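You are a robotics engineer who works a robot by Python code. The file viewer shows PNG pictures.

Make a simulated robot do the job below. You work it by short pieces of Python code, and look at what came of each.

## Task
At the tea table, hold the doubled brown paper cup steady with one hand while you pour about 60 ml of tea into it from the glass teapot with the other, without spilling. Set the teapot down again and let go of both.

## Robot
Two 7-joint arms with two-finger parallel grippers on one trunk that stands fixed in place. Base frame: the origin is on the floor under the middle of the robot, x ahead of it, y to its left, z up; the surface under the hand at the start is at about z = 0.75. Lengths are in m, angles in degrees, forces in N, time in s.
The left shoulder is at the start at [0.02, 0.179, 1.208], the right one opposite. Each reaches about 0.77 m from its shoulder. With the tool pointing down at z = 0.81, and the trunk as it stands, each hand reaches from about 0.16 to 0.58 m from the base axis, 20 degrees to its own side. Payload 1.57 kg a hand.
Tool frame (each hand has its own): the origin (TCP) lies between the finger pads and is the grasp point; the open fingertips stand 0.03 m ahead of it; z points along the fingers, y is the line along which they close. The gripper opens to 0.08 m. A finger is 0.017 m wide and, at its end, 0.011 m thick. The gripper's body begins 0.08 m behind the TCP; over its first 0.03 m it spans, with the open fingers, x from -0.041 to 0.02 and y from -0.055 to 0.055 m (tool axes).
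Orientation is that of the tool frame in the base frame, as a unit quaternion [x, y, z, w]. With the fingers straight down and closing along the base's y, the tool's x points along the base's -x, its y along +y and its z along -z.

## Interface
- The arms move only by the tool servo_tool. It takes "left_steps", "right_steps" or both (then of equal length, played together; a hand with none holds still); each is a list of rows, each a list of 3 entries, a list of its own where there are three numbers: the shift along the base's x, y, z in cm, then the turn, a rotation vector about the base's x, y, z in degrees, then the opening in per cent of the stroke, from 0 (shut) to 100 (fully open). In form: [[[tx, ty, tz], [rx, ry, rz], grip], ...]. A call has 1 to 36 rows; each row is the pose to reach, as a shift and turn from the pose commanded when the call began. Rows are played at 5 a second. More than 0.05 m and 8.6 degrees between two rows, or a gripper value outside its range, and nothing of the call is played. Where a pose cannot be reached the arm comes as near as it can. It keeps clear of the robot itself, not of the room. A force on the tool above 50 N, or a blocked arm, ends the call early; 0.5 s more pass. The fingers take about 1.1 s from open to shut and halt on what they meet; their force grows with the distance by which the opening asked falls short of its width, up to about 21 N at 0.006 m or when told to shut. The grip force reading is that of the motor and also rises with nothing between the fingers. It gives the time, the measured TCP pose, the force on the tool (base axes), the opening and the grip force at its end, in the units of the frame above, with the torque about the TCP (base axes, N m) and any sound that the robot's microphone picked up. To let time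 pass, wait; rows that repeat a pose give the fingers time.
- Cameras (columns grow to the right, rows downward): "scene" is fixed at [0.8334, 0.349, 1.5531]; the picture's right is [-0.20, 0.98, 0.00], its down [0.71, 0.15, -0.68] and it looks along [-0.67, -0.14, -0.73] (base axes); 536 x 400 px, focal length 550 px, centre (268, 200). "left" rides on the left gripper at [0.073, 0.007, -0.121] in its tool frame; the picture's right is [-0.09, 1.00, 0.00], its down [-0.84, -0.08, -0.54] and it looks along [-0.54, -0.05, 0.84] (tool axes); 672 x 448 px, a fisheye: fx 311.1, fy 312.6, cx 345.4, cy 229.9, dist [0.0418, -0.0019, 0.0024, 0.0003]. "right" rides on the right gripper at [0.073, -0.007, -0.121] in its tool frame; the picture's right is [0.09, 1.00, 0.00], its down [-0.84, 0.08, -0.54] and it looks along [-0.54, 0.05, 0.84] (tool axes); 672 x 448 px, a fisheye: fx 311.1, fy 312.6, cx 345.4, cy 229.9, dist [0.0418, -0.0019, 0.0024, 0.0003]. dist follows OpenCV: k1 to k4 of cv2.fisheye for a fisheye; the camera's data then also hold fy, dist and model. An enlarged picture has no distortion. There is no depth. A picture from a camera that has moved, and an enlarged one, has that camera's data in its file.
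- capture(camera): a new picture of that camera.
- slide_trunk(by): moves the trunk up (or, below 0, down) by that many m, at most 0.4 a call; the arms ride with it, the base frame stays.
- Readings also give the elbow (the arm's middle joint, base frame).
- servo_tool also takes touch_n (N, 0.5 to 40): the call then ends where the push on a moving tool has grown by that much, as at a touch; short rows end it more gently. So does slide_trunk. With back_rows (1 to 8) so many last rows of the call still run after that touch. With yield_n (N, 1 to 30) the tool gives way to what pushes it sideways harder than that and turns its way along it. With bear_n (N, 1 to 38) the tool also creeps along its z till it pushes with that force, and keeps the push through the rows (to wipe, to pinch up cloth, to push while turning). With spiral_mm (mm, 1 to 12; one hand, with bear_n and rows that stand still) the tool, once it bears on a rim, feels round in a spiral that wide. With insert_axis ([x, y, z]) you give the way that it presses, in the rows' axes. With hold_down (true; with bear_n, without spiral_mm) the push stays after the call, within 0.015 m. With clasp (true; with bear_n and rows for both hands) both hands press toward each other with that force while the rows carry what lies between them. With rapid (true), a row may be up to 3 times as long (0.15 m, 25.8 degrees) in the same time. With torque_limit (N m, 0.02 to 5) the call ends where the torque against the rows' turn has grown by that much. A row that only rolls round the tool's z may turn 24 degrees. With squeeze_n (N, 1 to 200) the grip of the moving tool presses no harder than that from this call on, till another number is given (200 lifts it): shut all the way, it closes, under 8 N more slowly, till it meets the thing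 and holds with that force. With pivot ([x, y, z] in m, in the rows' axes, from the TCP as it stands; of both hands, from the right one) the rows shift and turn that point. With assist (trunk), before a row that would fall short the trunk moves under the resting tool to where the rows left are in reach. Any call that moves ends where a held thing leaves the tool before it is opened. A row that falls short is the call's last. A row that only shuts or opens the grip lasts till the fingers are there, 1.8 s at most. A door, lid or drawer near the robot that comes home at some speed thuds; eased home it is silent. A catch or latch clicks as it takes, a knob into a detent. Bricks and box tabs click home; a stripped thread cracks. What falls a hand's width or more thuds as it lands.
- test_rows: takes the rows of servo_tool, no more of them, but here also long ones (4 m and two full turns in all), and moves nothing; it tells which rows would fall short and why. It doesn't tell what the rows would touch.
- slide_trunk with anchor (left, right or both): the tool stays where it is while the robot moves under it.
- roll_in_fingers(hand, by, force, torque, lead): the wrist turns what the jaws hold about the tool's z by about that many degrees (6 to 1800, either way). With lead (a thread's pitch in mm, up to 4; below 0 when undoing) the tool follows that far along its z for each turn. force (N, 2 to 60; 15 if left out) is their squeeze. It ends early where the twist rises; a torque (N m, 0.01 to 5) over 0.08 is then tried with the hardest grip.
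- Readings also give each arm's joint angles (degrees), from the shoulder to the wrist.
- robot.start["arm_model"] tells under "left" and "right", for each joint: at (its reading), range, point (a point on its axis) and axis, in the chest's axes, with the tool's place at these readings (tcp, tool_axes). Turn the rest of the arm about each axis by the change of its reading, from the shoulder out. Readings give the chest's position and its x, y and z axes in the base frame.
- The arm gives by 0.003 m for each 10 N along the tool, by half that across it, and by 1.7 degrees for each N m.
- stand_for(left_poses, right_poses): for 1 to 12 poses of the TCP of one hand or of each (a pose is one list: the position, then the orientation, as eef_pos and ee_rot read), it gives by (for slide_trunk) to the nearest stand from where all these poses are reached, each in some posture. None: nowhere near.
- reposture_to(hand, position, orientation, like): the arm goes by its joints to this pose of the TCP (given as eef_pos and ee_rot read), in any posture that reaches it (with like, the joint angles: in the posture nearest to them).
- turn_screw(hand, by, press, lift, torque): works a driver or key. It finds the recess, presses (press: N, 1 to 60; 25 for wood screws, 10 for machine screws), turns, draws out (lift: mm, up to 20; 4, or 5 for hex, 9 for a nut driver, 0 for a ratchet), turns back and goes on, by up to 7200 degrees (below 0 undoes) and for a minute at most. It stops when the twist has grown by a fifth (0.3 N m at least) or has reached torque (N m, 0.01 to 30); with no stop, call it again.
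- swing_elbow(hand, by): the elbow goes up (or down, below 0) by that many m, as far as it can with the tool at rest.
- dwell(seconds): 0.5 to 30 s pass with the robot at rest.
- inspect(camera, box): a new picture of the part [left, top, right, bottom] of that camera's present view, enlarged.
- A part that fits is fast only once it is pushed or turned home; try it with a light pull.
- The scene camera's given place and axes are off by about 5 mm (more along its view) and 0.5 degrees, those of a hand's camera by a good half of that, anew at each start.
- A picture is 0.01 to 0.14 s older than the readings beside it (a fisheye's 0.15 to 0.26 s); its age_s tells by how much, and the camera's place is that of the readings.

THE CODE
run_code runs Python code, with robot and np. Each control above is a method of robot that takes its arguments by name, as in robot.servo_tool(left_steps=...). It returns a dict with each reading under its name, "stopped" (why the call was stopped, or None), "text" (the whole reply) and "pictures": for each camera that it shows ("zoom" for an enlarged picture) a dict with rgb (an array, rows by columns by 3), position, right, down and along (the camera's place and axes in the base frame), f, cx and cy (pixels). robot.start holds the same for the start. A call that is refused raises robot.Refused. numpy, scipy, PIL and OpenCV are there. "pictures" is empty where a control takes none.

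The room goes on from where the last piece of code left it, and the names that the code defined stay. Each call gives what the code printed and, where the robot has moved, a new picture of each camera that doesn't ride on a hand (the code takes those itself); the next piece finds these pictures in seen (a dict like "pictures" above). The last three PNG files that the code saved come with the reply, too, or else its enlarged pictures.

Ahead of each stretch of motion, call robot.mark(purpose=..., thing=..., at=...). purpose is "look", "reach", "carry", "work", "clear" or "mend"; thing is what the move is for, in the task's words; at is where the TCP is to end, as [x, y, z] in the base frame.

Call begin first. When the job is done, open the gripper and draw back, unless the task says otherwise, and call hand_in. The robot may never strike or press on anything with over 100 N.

Request:
begin()

```text
The code runs in /workdir/runs/start0.
clock: 0.0
left_eef_pos: [0.2894, 0.4405, 1.1943]
left_ee_rot: [-0.001, 1.0, 0.001, 0.001]
left_force: [0.1, -0.5, -0.3]
left_wrist_torque: [0.01, 0.04, -0.01]
left_finger_gap: 0.0803
left_grip_force: 0.1
left_joint angles: [10.0, 118.6, 0.9, 94.4, 119.2, -98.6, 4.4]
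left_elbow: [0.0238, 0.4329, 1.3506]
right_eef_pos: [0.399, 0.0387, 1.1838]
right_ee_rot: [0.0, 1.0, 0.0, 0.0]
right_force: [0.3, 0.1, 1.0]
right_wrist_torque: [0.01, 0.01, 0.01]
right_finger_gap: 0.0797
right_grip_force: 0.1
right_joint angles: [109.5, 8.9, -80.2, 76.6, -73.5, 106.4, -108.2]
right_elbow: [0.2921, -0.1966, 1.3121]
trunk travel left (down, up): [-0.261, 0.309]
chest position: [0.0003, -0.0, 1.2085]
chest axes: [[1.0, -0.0002, 0.0], [0.0002, 1.0, 0.0], [0.0, 0.0, 1.0]]
at 0 s; pictures: scene
```

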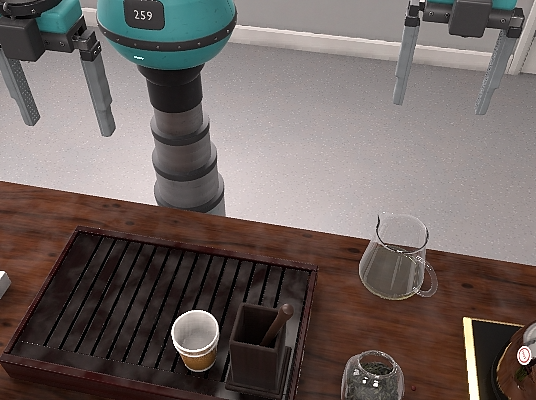

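```python
from PIL import Image
print(robot.start.keys())
print(robot.start['arm_model'])
P={}
for c in ['scene','left','right']:
    r=robot.capture(camera=c)
    p=r['pictures'][c];P[c]=p
    print(c,{k:v for k,v in p.items() if k!='rgb'})
    im=Image.fromarray(p['rgb']); im=im.resize((im.width*2,im.height*2),Image.LANCZOS); im.save(c+'0.png')
```

```text
dict_keys(['stopped', 'text', 'clock', 'left_eef_pos', 'left_ee_rot', 'left_force', 'left_wrist_torque', 'left_finger_gap', 'left_grip_force', 'left_joint angles', 'left_elbow', 'right_eef_pos', 'right_ee_rot', 'right_force', 'right_wrist_torque', 'right_finger_gap', 'right_grip_force', 'right_joint angles', 'right_elbow', 'trunk travel left (down, up)', 'chest position', 'chest axes', 'pictures', 'arm_model'])
{'left': {'at': [10.03, 118.58, 0.85, 94.36, 119.25, -98.58, 4.4], 'range': [[-66.0, 170.0], [-23.0, 147.0], [-147.0, 147.0], [2.0, 144.0], [-164.0, 164.0], [-115.0, 115.0], [-172.0, 172.0]], 'point': [[0.02, 0.1132, 0.0], [0.02, 0.1792, 0.0], [0.0127, 0.2559, 0.0412], [0.0236, 0.4347, 0.1425], [0.1081, 0.4531, 0.1691], [0.2883, 0.4396, 0.1967], [0.2884, 0.4397, 0.1417]], 'axis': [[0.0, -1.0, 0.0], [0.9847, 0.0, 0.1741], [0.0833, -0.8781, -0.4711], [0.1676, 0.4783, -0.862], [-0.9858, 0.0739, -0.1506], [-0.0746, -0.9972, -0.0011], [-0.0015, -0.001, 1.0]], 'slides': [False, False, False, False, False, False, False], 'tcp': [0.2886, 0.4398, -0.0133], 'tool_axes': [[-1.0, -0.0021, -0.0015], [-0.0021, 1.0, 0.001], [0.0015, 0.001, -1.0]]}, 'right': {'at': [109.54, 8.9, -80.16, 76.63, -73.5, 106.42, -108.17], 'range': [[-66.0, 170.0], [-23.0, 147.0], [-147.0, 147.0], [2.0, 144.0], [-164.0, 164.0], [-115.0, 115.0], [-172.0, 172.0]], 'point': [[0.02, -0.1132, 0.0], [0.02, -0.1792, 0.0], [0.1013, -0.1927, 0.0289], [0.2936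, -0.1967, 0.1022], [0.3444, -0.129, 0.1343], [0.3991, 0.0376, 0.1859], [0.3991, 0.0376, 0.1309]], 'axis': [[0.0, -1.0, 0.0], [0.3345, 0.0, -0.9424], [0.9311, -0.1547, 0.3305], [-0.3545, -0.1688, 0.9197], [0.2994, 0.9113, 0.2827], [-0.95, 0.3122, 0.0], [0.0, 0.0001, -1.0]], 'slides': [False, False, False, False, False, False, False], 'tcp': [0.3991, 0.0376, -0.0241], 'tool_axes': [[-1.0, 0.0003, 0.0], [0.0003, 1.0, 0.0001], [0.0, 0.0001, -1.0]]}}
scene {'position': array([0.8334, 0.349 , 1.5531]), 'right': array([-0.1995,  0.9799,  0.    ]), 'down': array([ 0.7143,  0.1454, -0.6846]), 'along': array([-0.6708, -0.1365, -0.7289]), 'f': 549.5, 'cx': 268.0, 'cy': 200.0, 'age_s': 0.057}
left {'position': array([0.2144, 0.446 , 1.3155]), 'right': array([8.980e-02, 9.959e-01, 6.000e-04]), 'down': array([ 0.8359, -0.0757,  0.5435]), 'along': array([ 0.5413, -0.0483, -0.8394]), 'f': 311.1, 'cx': 345.4, 'cy': 229.9, 'fy': 312.6, 'dist': array([ 0.0418, -0.0019,  0.0024,  0.0003]), 'model': 'fisheye', 'age_s': 0.224}
right {'position': array([0.3261, 0.032 , 1.3064]), 'right': array([-9.240e-02,  9.957e-01,  7.000e-04]), 'down': array([0.8369, 0.0773, 0.5418]), 'along': array([ 0.5394,  0.0506, -0.8405]), 'f': 311.1, 'cx': 345.4, 'cy': 229.9, 'fy': 312.6, 'dist': array([ 0.0418, -0.0019,  0.0024,  0.0003]), 'model': 'fisheye', 'age_s': 0.179}
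at 0 s; pictures: scene0.png, left0.png, right0.png
```

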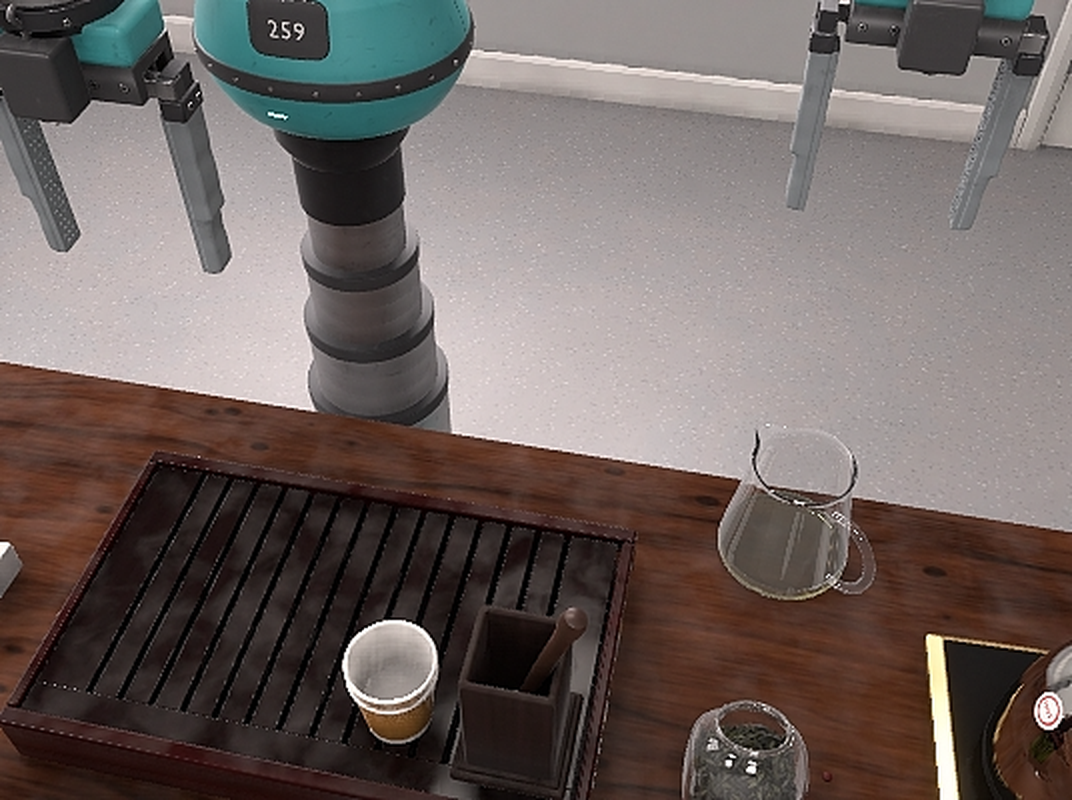

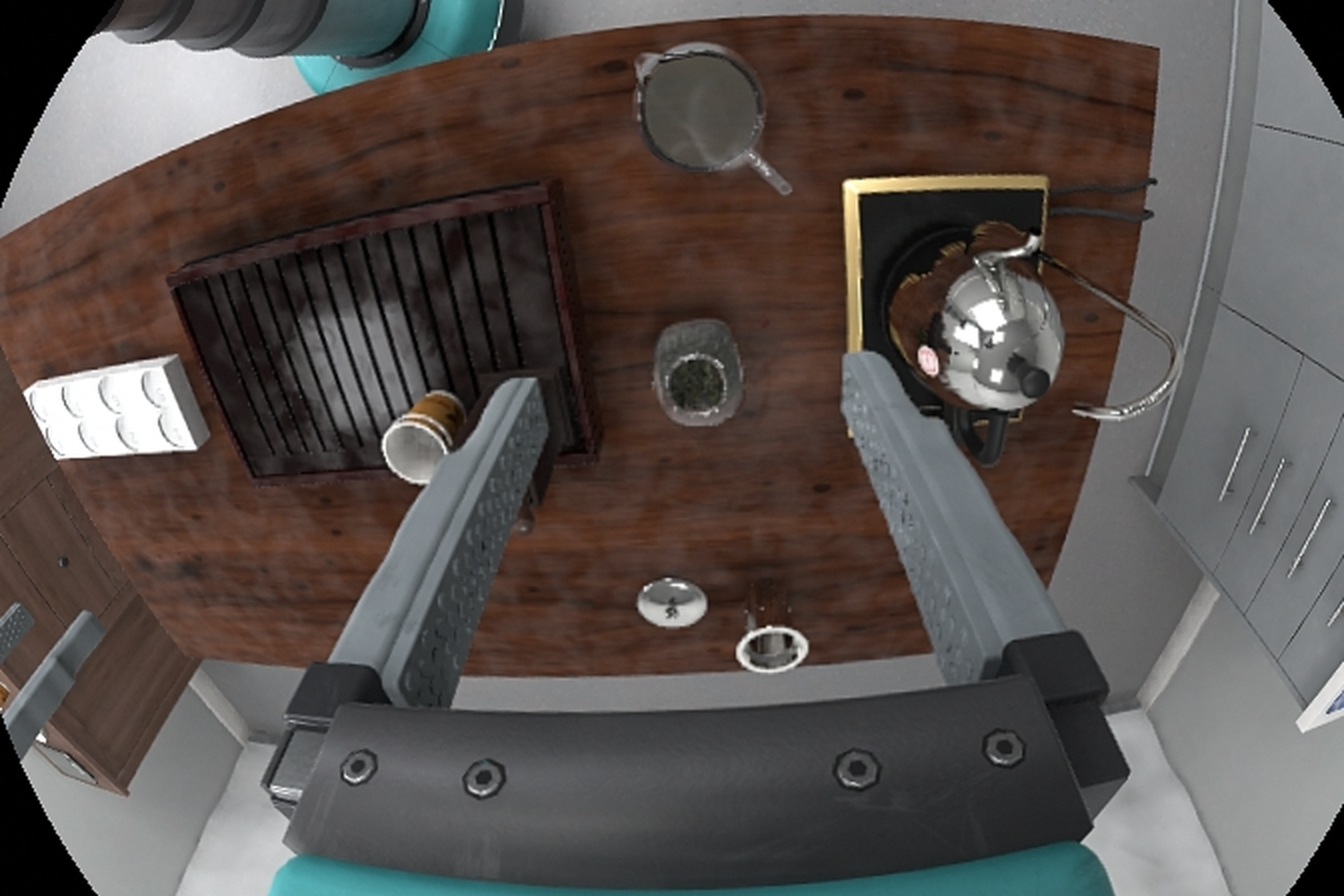

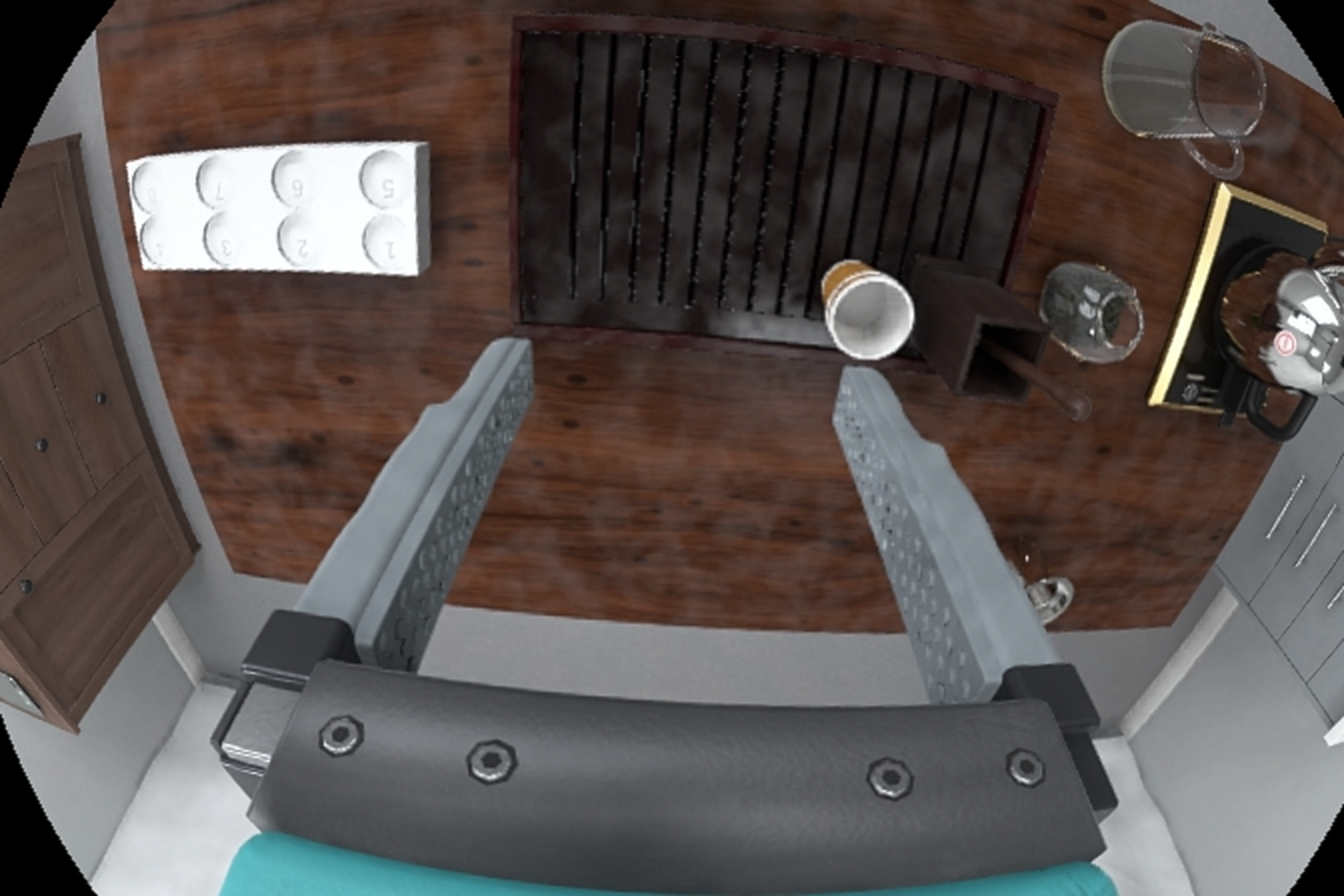

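```python
Z={}
def insp(cam,box,name,save=True):
    r=robot.inspect(camera=cam,box=box); p=r['pictures']['zoom']; Z[name]=p
    print(name,p['rgb'].shape,{k:v for k,v in p.items() if k!='rgb'})
    if save:
        im=Image.fromarray(p['rgb']); im=im.resize((im.width*2,im.height*2),Image.LANCZOS); im.save(name+'.png')
    return p
insp('scene',[330,195,470,305],'s_pot')
insp('left',[290,5,425,115],'l_pot')
insp('right',[530,0,660,100],'r_pot')
```

```text
s_pot (400, 536, 3) {'position': array([0.8334, 0.349 , 1.5531]), 'right': array([-0.1995,  0.9799,  0.    ]), 'down': array([ 0.7143,  0.1454, -0.6846]), 'along': array([-0.6708, -0.1365, -0.7289]), 'f': 1998.2, 'cx': -212.0, 'cy': 18.2, 'age_s': 0.057}
l_pot (672, 672, 3) {'position': array([0.2144, 0.446 , 1.3155]), 'right': array([8.980e-02, 9.959e-01, 6.000e-04]), 'down': array([ 0.8359, -0.0757,  0.5435]), 'along': array([ 0.5413, -0.0483, -0.8394]), 'f': 1285.5, 'cx': 273.8, 'cy': 1142.0, 'age_s': 0.224}
r_pot (672, 672, 3) {'position': array([0.3261, 0.032 , 1.3064]), 'right': array([-9.240e-02,  9.957e-01,  7.000e-04]), 'down': array([0.8369, 0.0773, 0.5418]), 'along': array([ 0.5394,  0.0506, -0.8405]), 'f': 406.8, 'cx': -200.6, 'cy': 872.3, 'age_s': 0.179}
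at 0 s; pictures: s_pot.png, l_pot.png, r_pot.png
```

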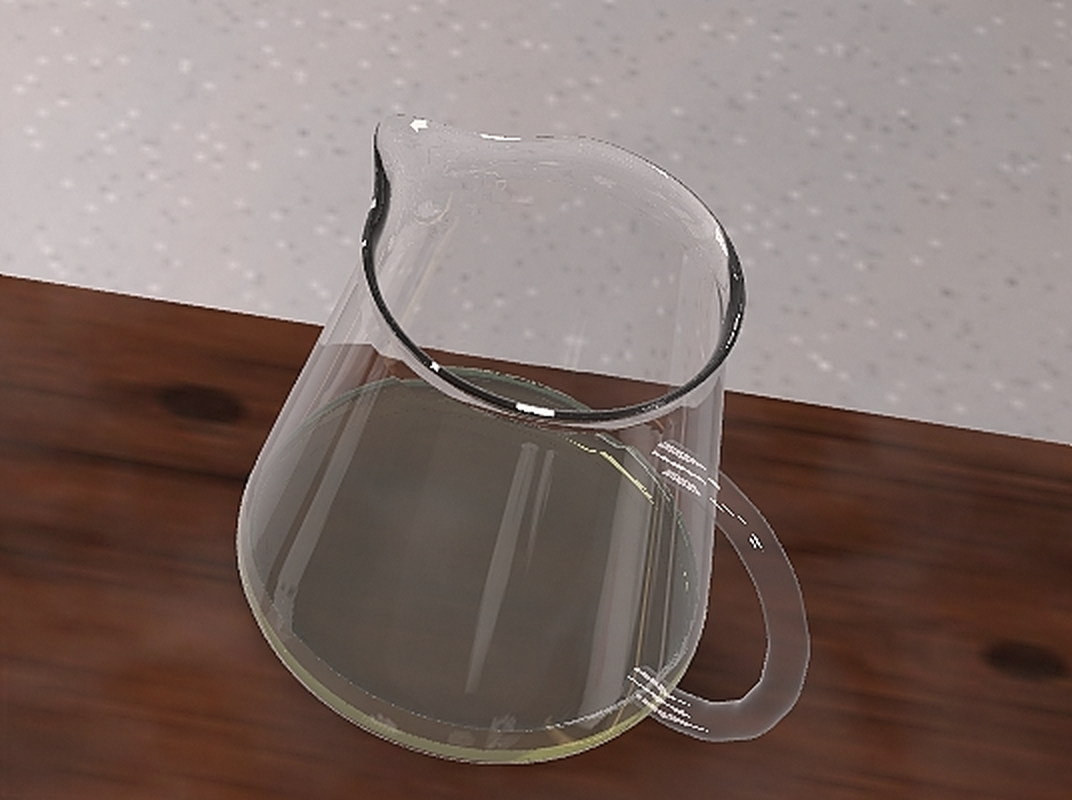

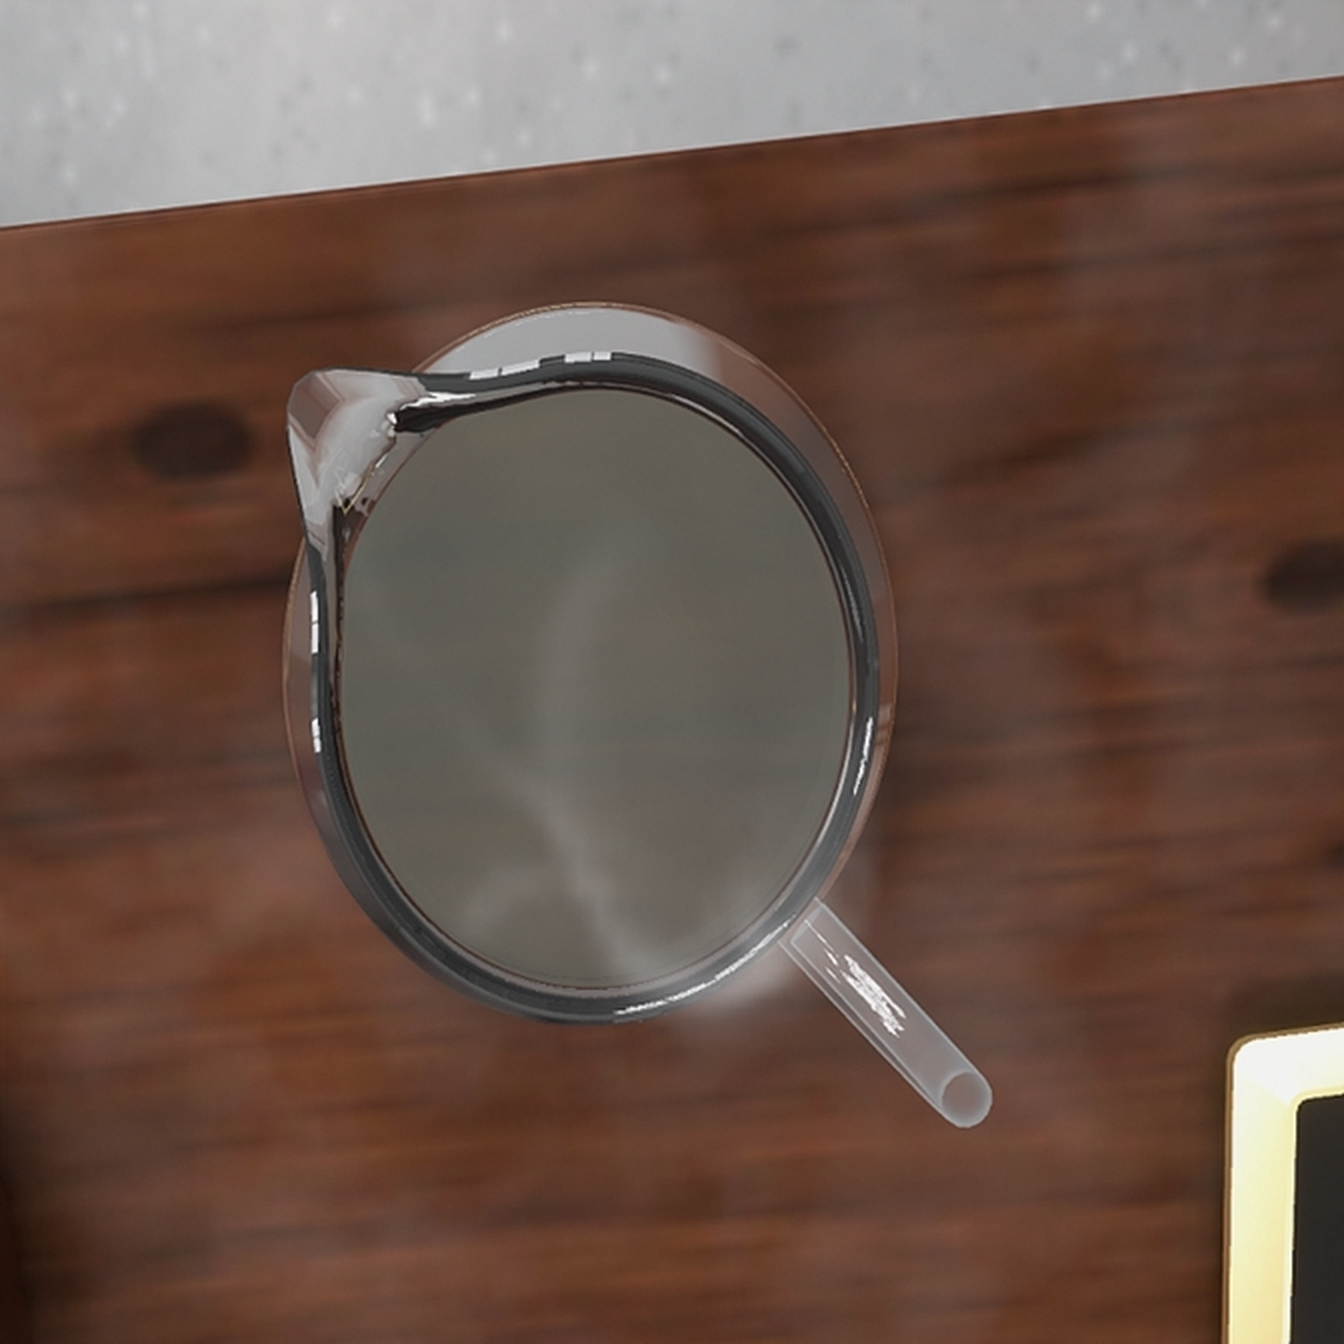

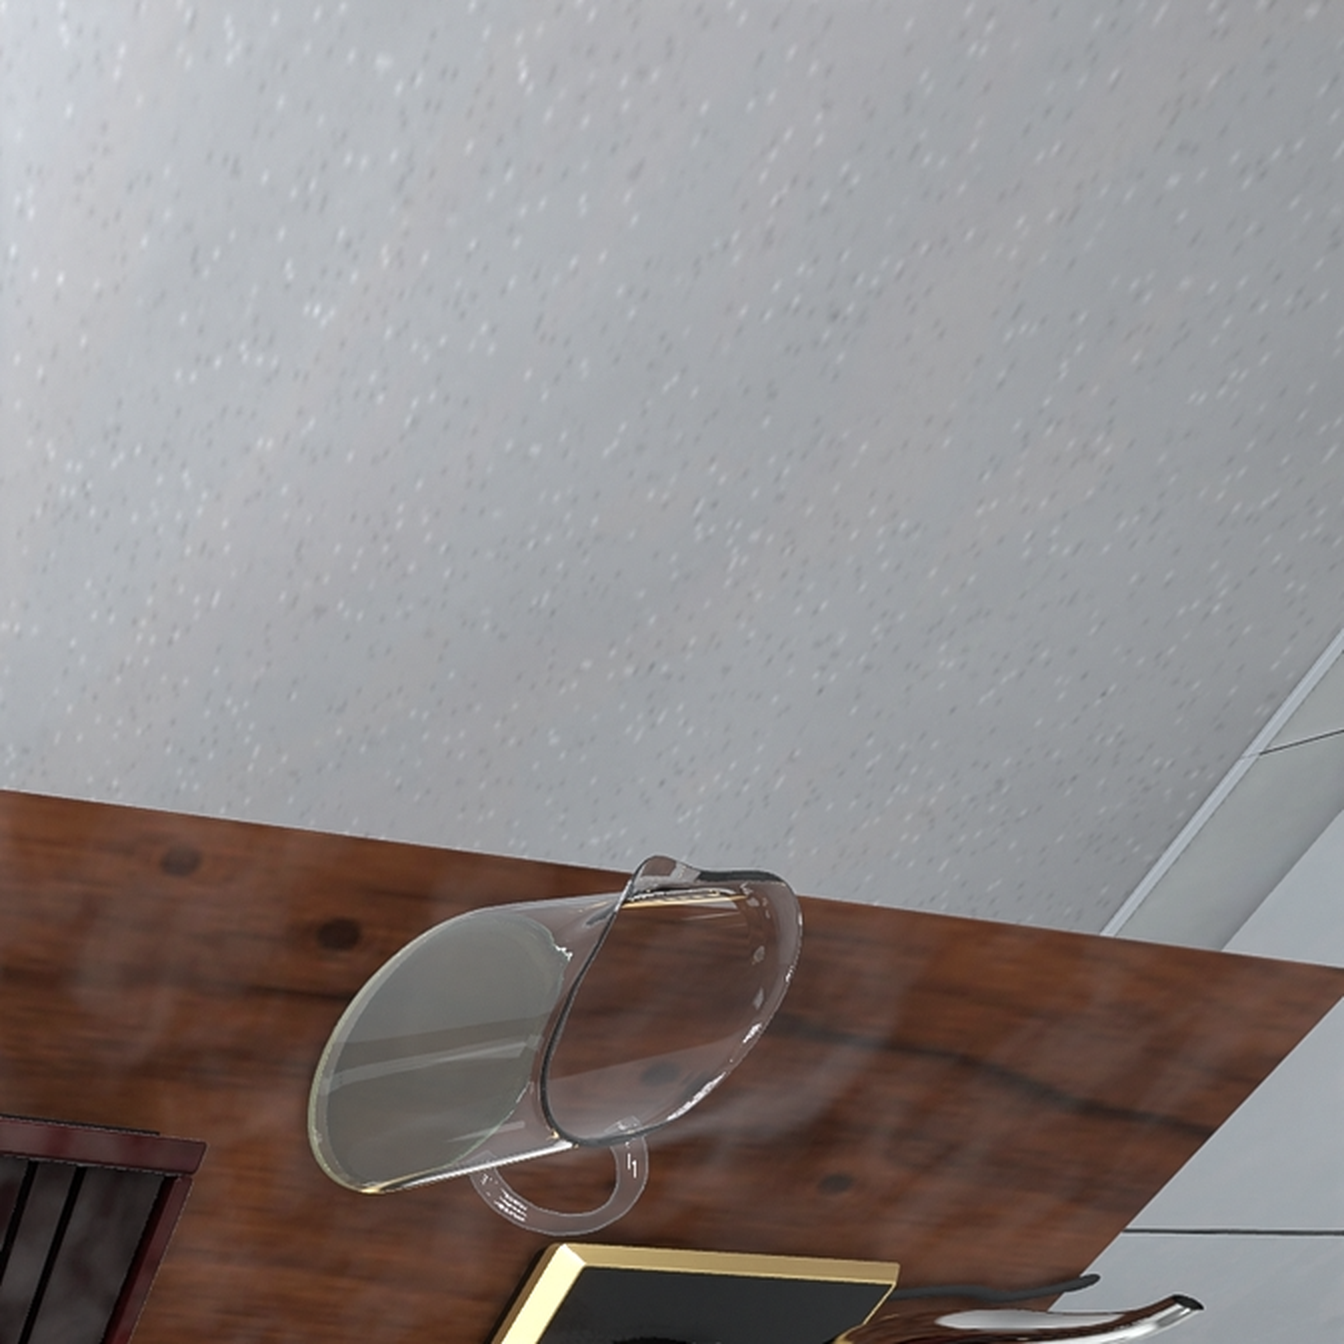

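```python
insp('scene',[150,285,310,400],'s_cup')
insp('right',[390,105,550,220],'r_cup')
insp('left',[170,170,300,270],'l_cup')
```

```text
s_cup (400, 536, 3) {'position': array([0.8334, 0.349 , 1.5531]), 'right': array([-0.1995,  0.9799,  0.    ]), 'down': array([ 0.7143,  0.1454, -0.6846]), 'along': array([-0.6708, -0.1365, -0.7289]), 'f': 1840.8, 'cx': 395.3, 'cy': -270.0, 'age_s': 0.057}
r_cup (672, 672, 3) {'position': array([0.3261, 0.032 , 1.3064]), 'right': array([-9.240e-02,  9.957e-01,  7.000e-04]), 'down': array([0.8369, 0.0773, 0.5418]), 'along': array([ 0.5394,  0.0506, -0.8405]), 'f': 1026.0, 'cx': -148.2, 'cy': 601.3, 'age_s': 0.179}
l_cup (672, 672, 3) {'position': array([0.2144, 0.446 , 1.3155]), 'right': array([8.980e-02, 9.959e-01, 6.000e-04]), 'down': array([ 0.8359, -0.0757,  0.5435]), 'along': array([ 0.5413, -0.0483, -0.8394]), 'f': 1391.4, 'cx': 876.4, 'cy': 385.5, 'age_s': 0.224}
at 0 s; pictures: s_cup.png, r_cup.png, l_cup.png
```

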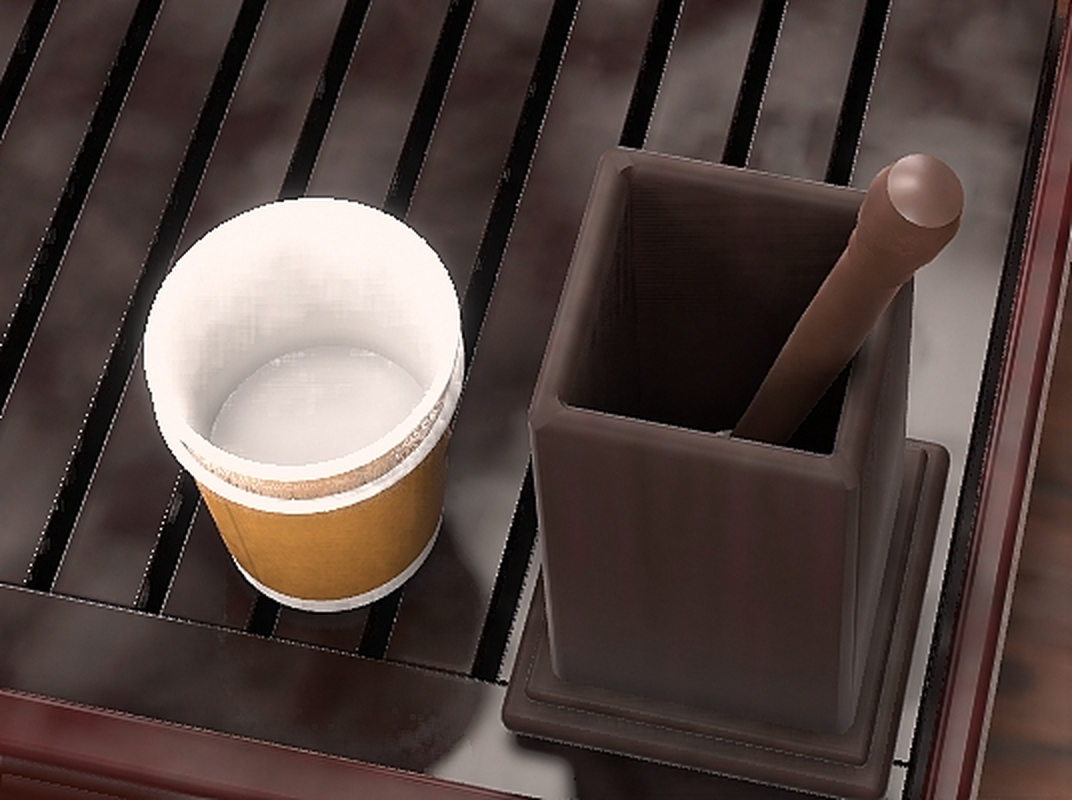

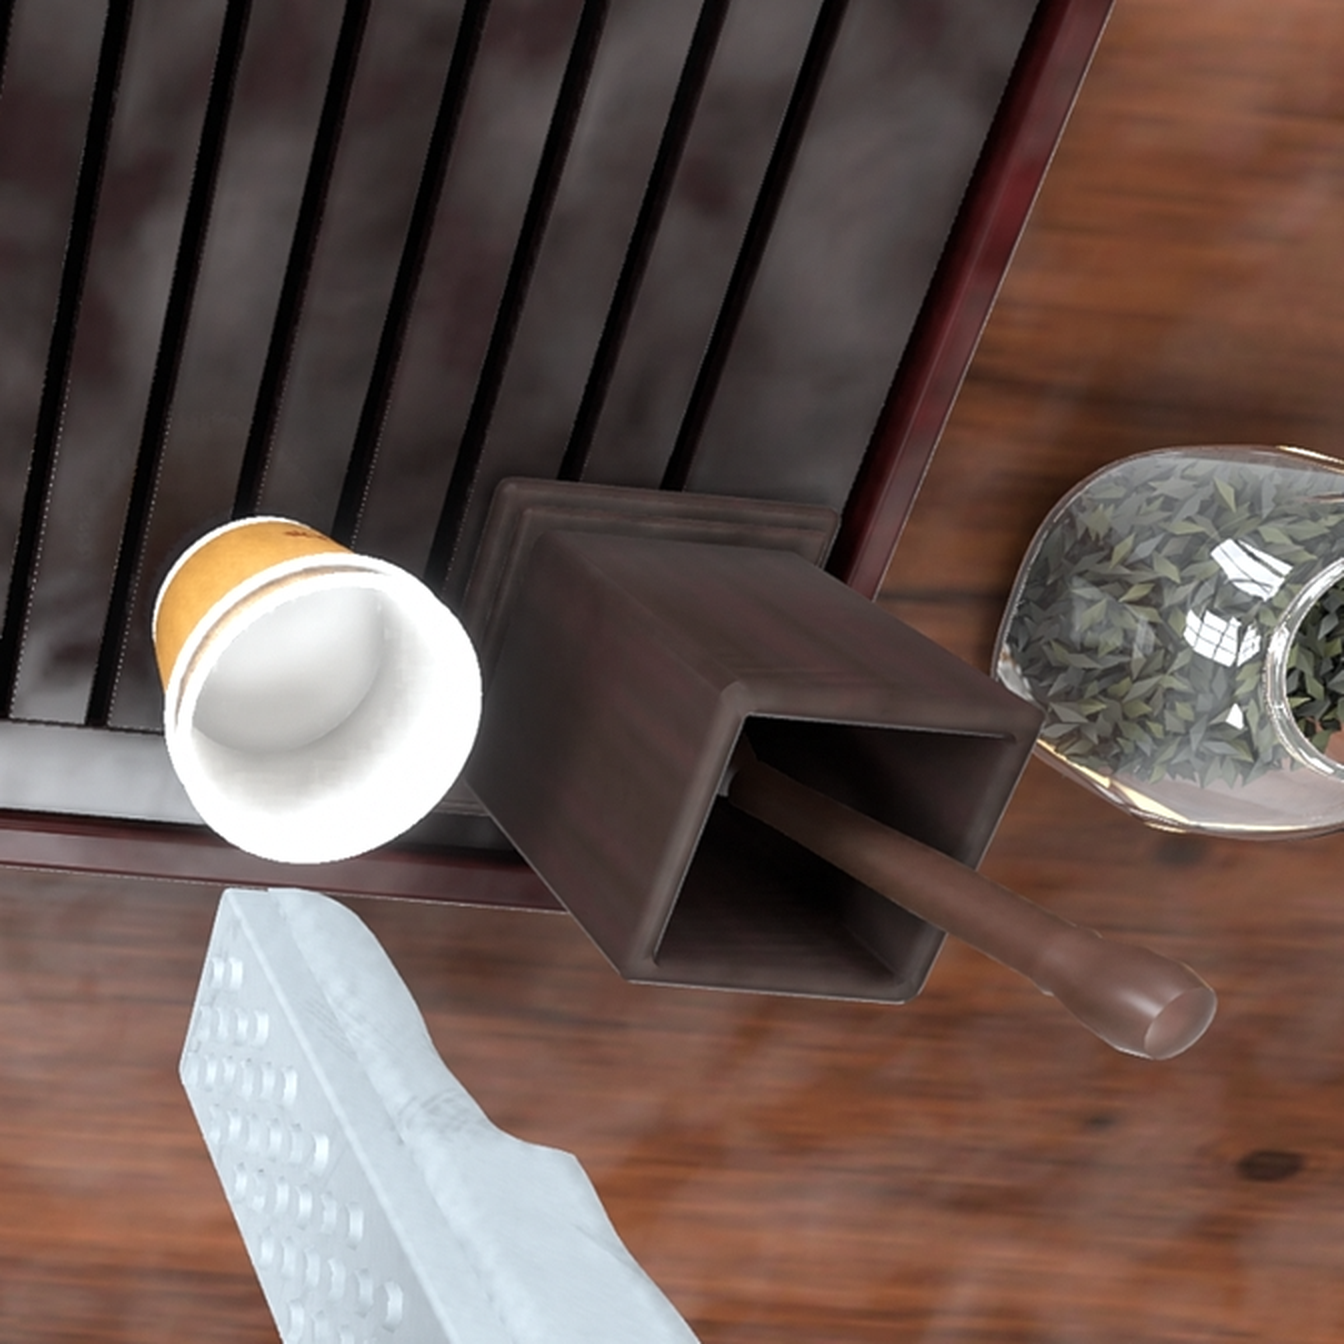

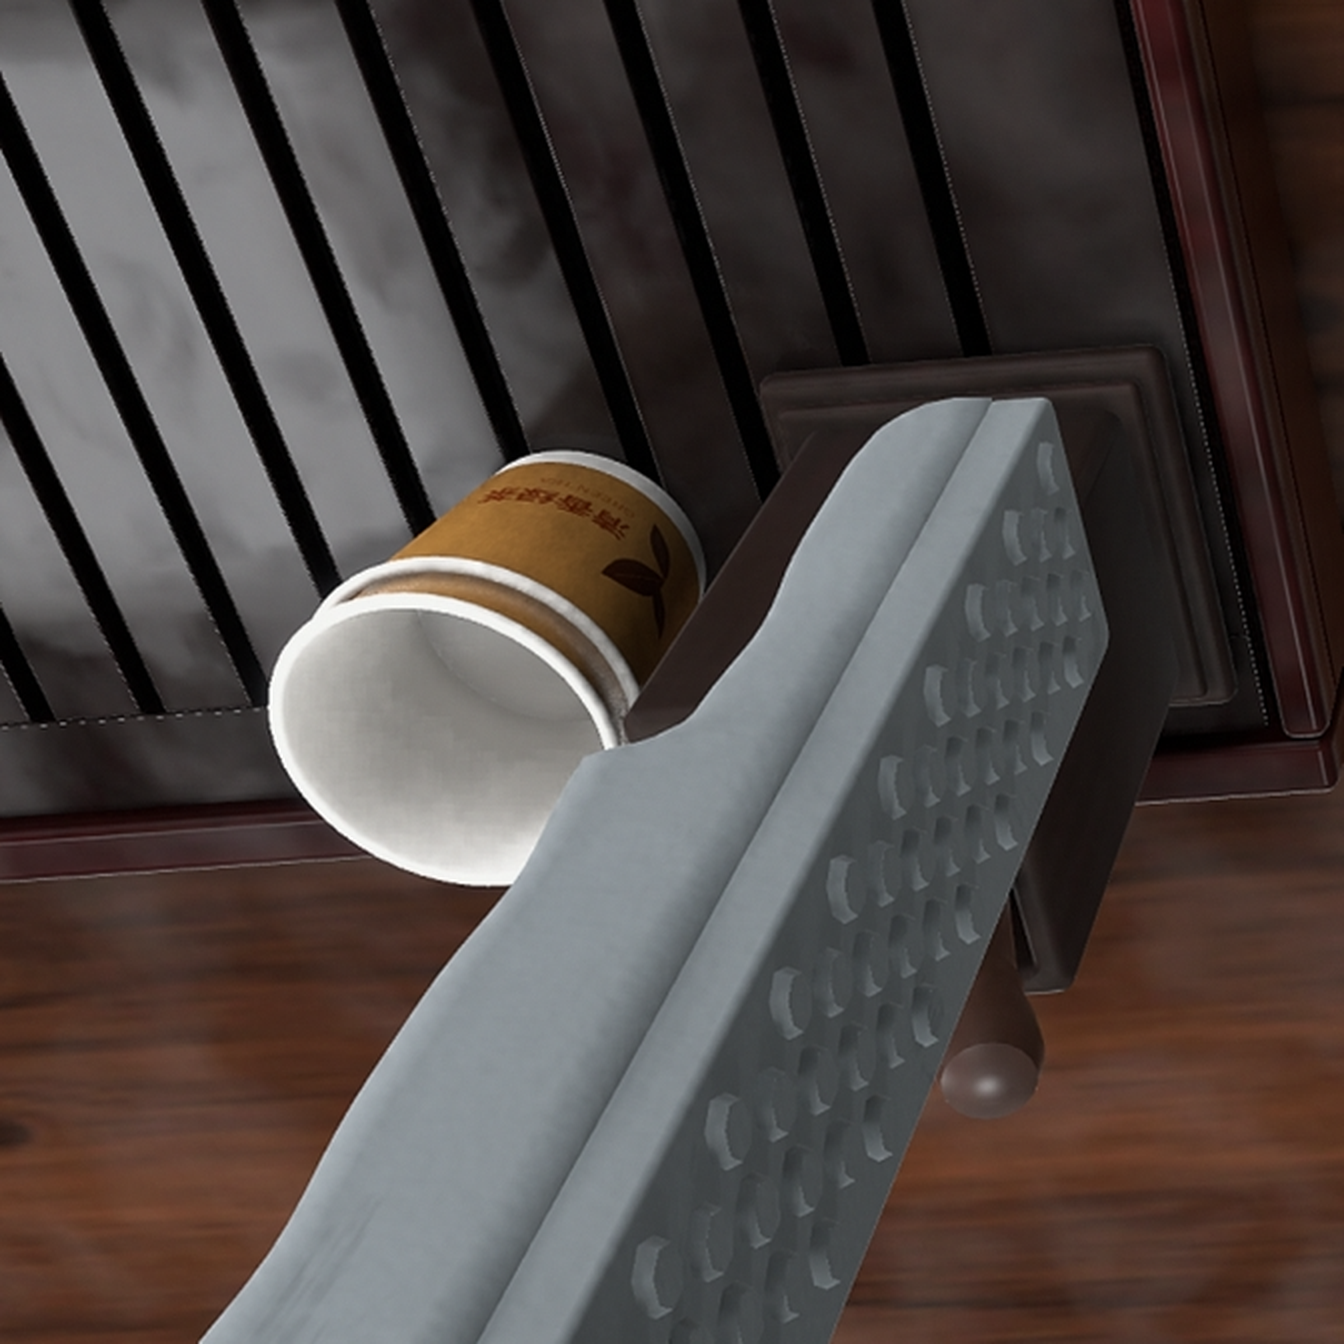

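```python
insp('scene',[320,320,426,400],'s_jar')
insp('left',[300,140,400,230],'l_jar')
insp('left',[300,270,420,350],'l_lid')
```

```text
s_jar (400, 536, 3) {'position': array([0.8334, 0.349 , 1.5531]), 'right': array([-0.1995,  0.9799,  0.    ]), 'down': array([ 0.7143,  0.1454, -0.6846]), 'along': array([-0.6708, -0.1365, -0.7289]), 'f': 2747.5, 'cx': -257.0, 'cy': -600.0, 'age_s': 0.057}
l_jar (672, 672, 3) {'position': array([0.2144, 0.446 , 1.3155]), 'right': array([8.980e-02, 9.959e-01, 6.000e-04]), 'down': array([ 0.8359, -0.0757,  0.5435]), 'along': array([ 0.5413, -0.0483, -0.8394]), 'f': 2024.4, 'cx': 304.6, 'cy': 636.6, 'age_s': 0.224}
l_lid (672, 672, 3) {'position': array([0.2144, 0.446 , 1.3155]), 'right': array([8.980e-02, 9.959e-01, 6.000e-04]), 'down': array([ 0.8359, -0.0757,  0.5435]), 'along': array([ 0.5413, -0.0483, -0.8394]), 'f': 1643.9, 'cx': 252.5, 'cy': -106.3, 'age_s': 0.224}
at 0 s; pictures: s_jar.png, l_jar.png, l_lid.png
```

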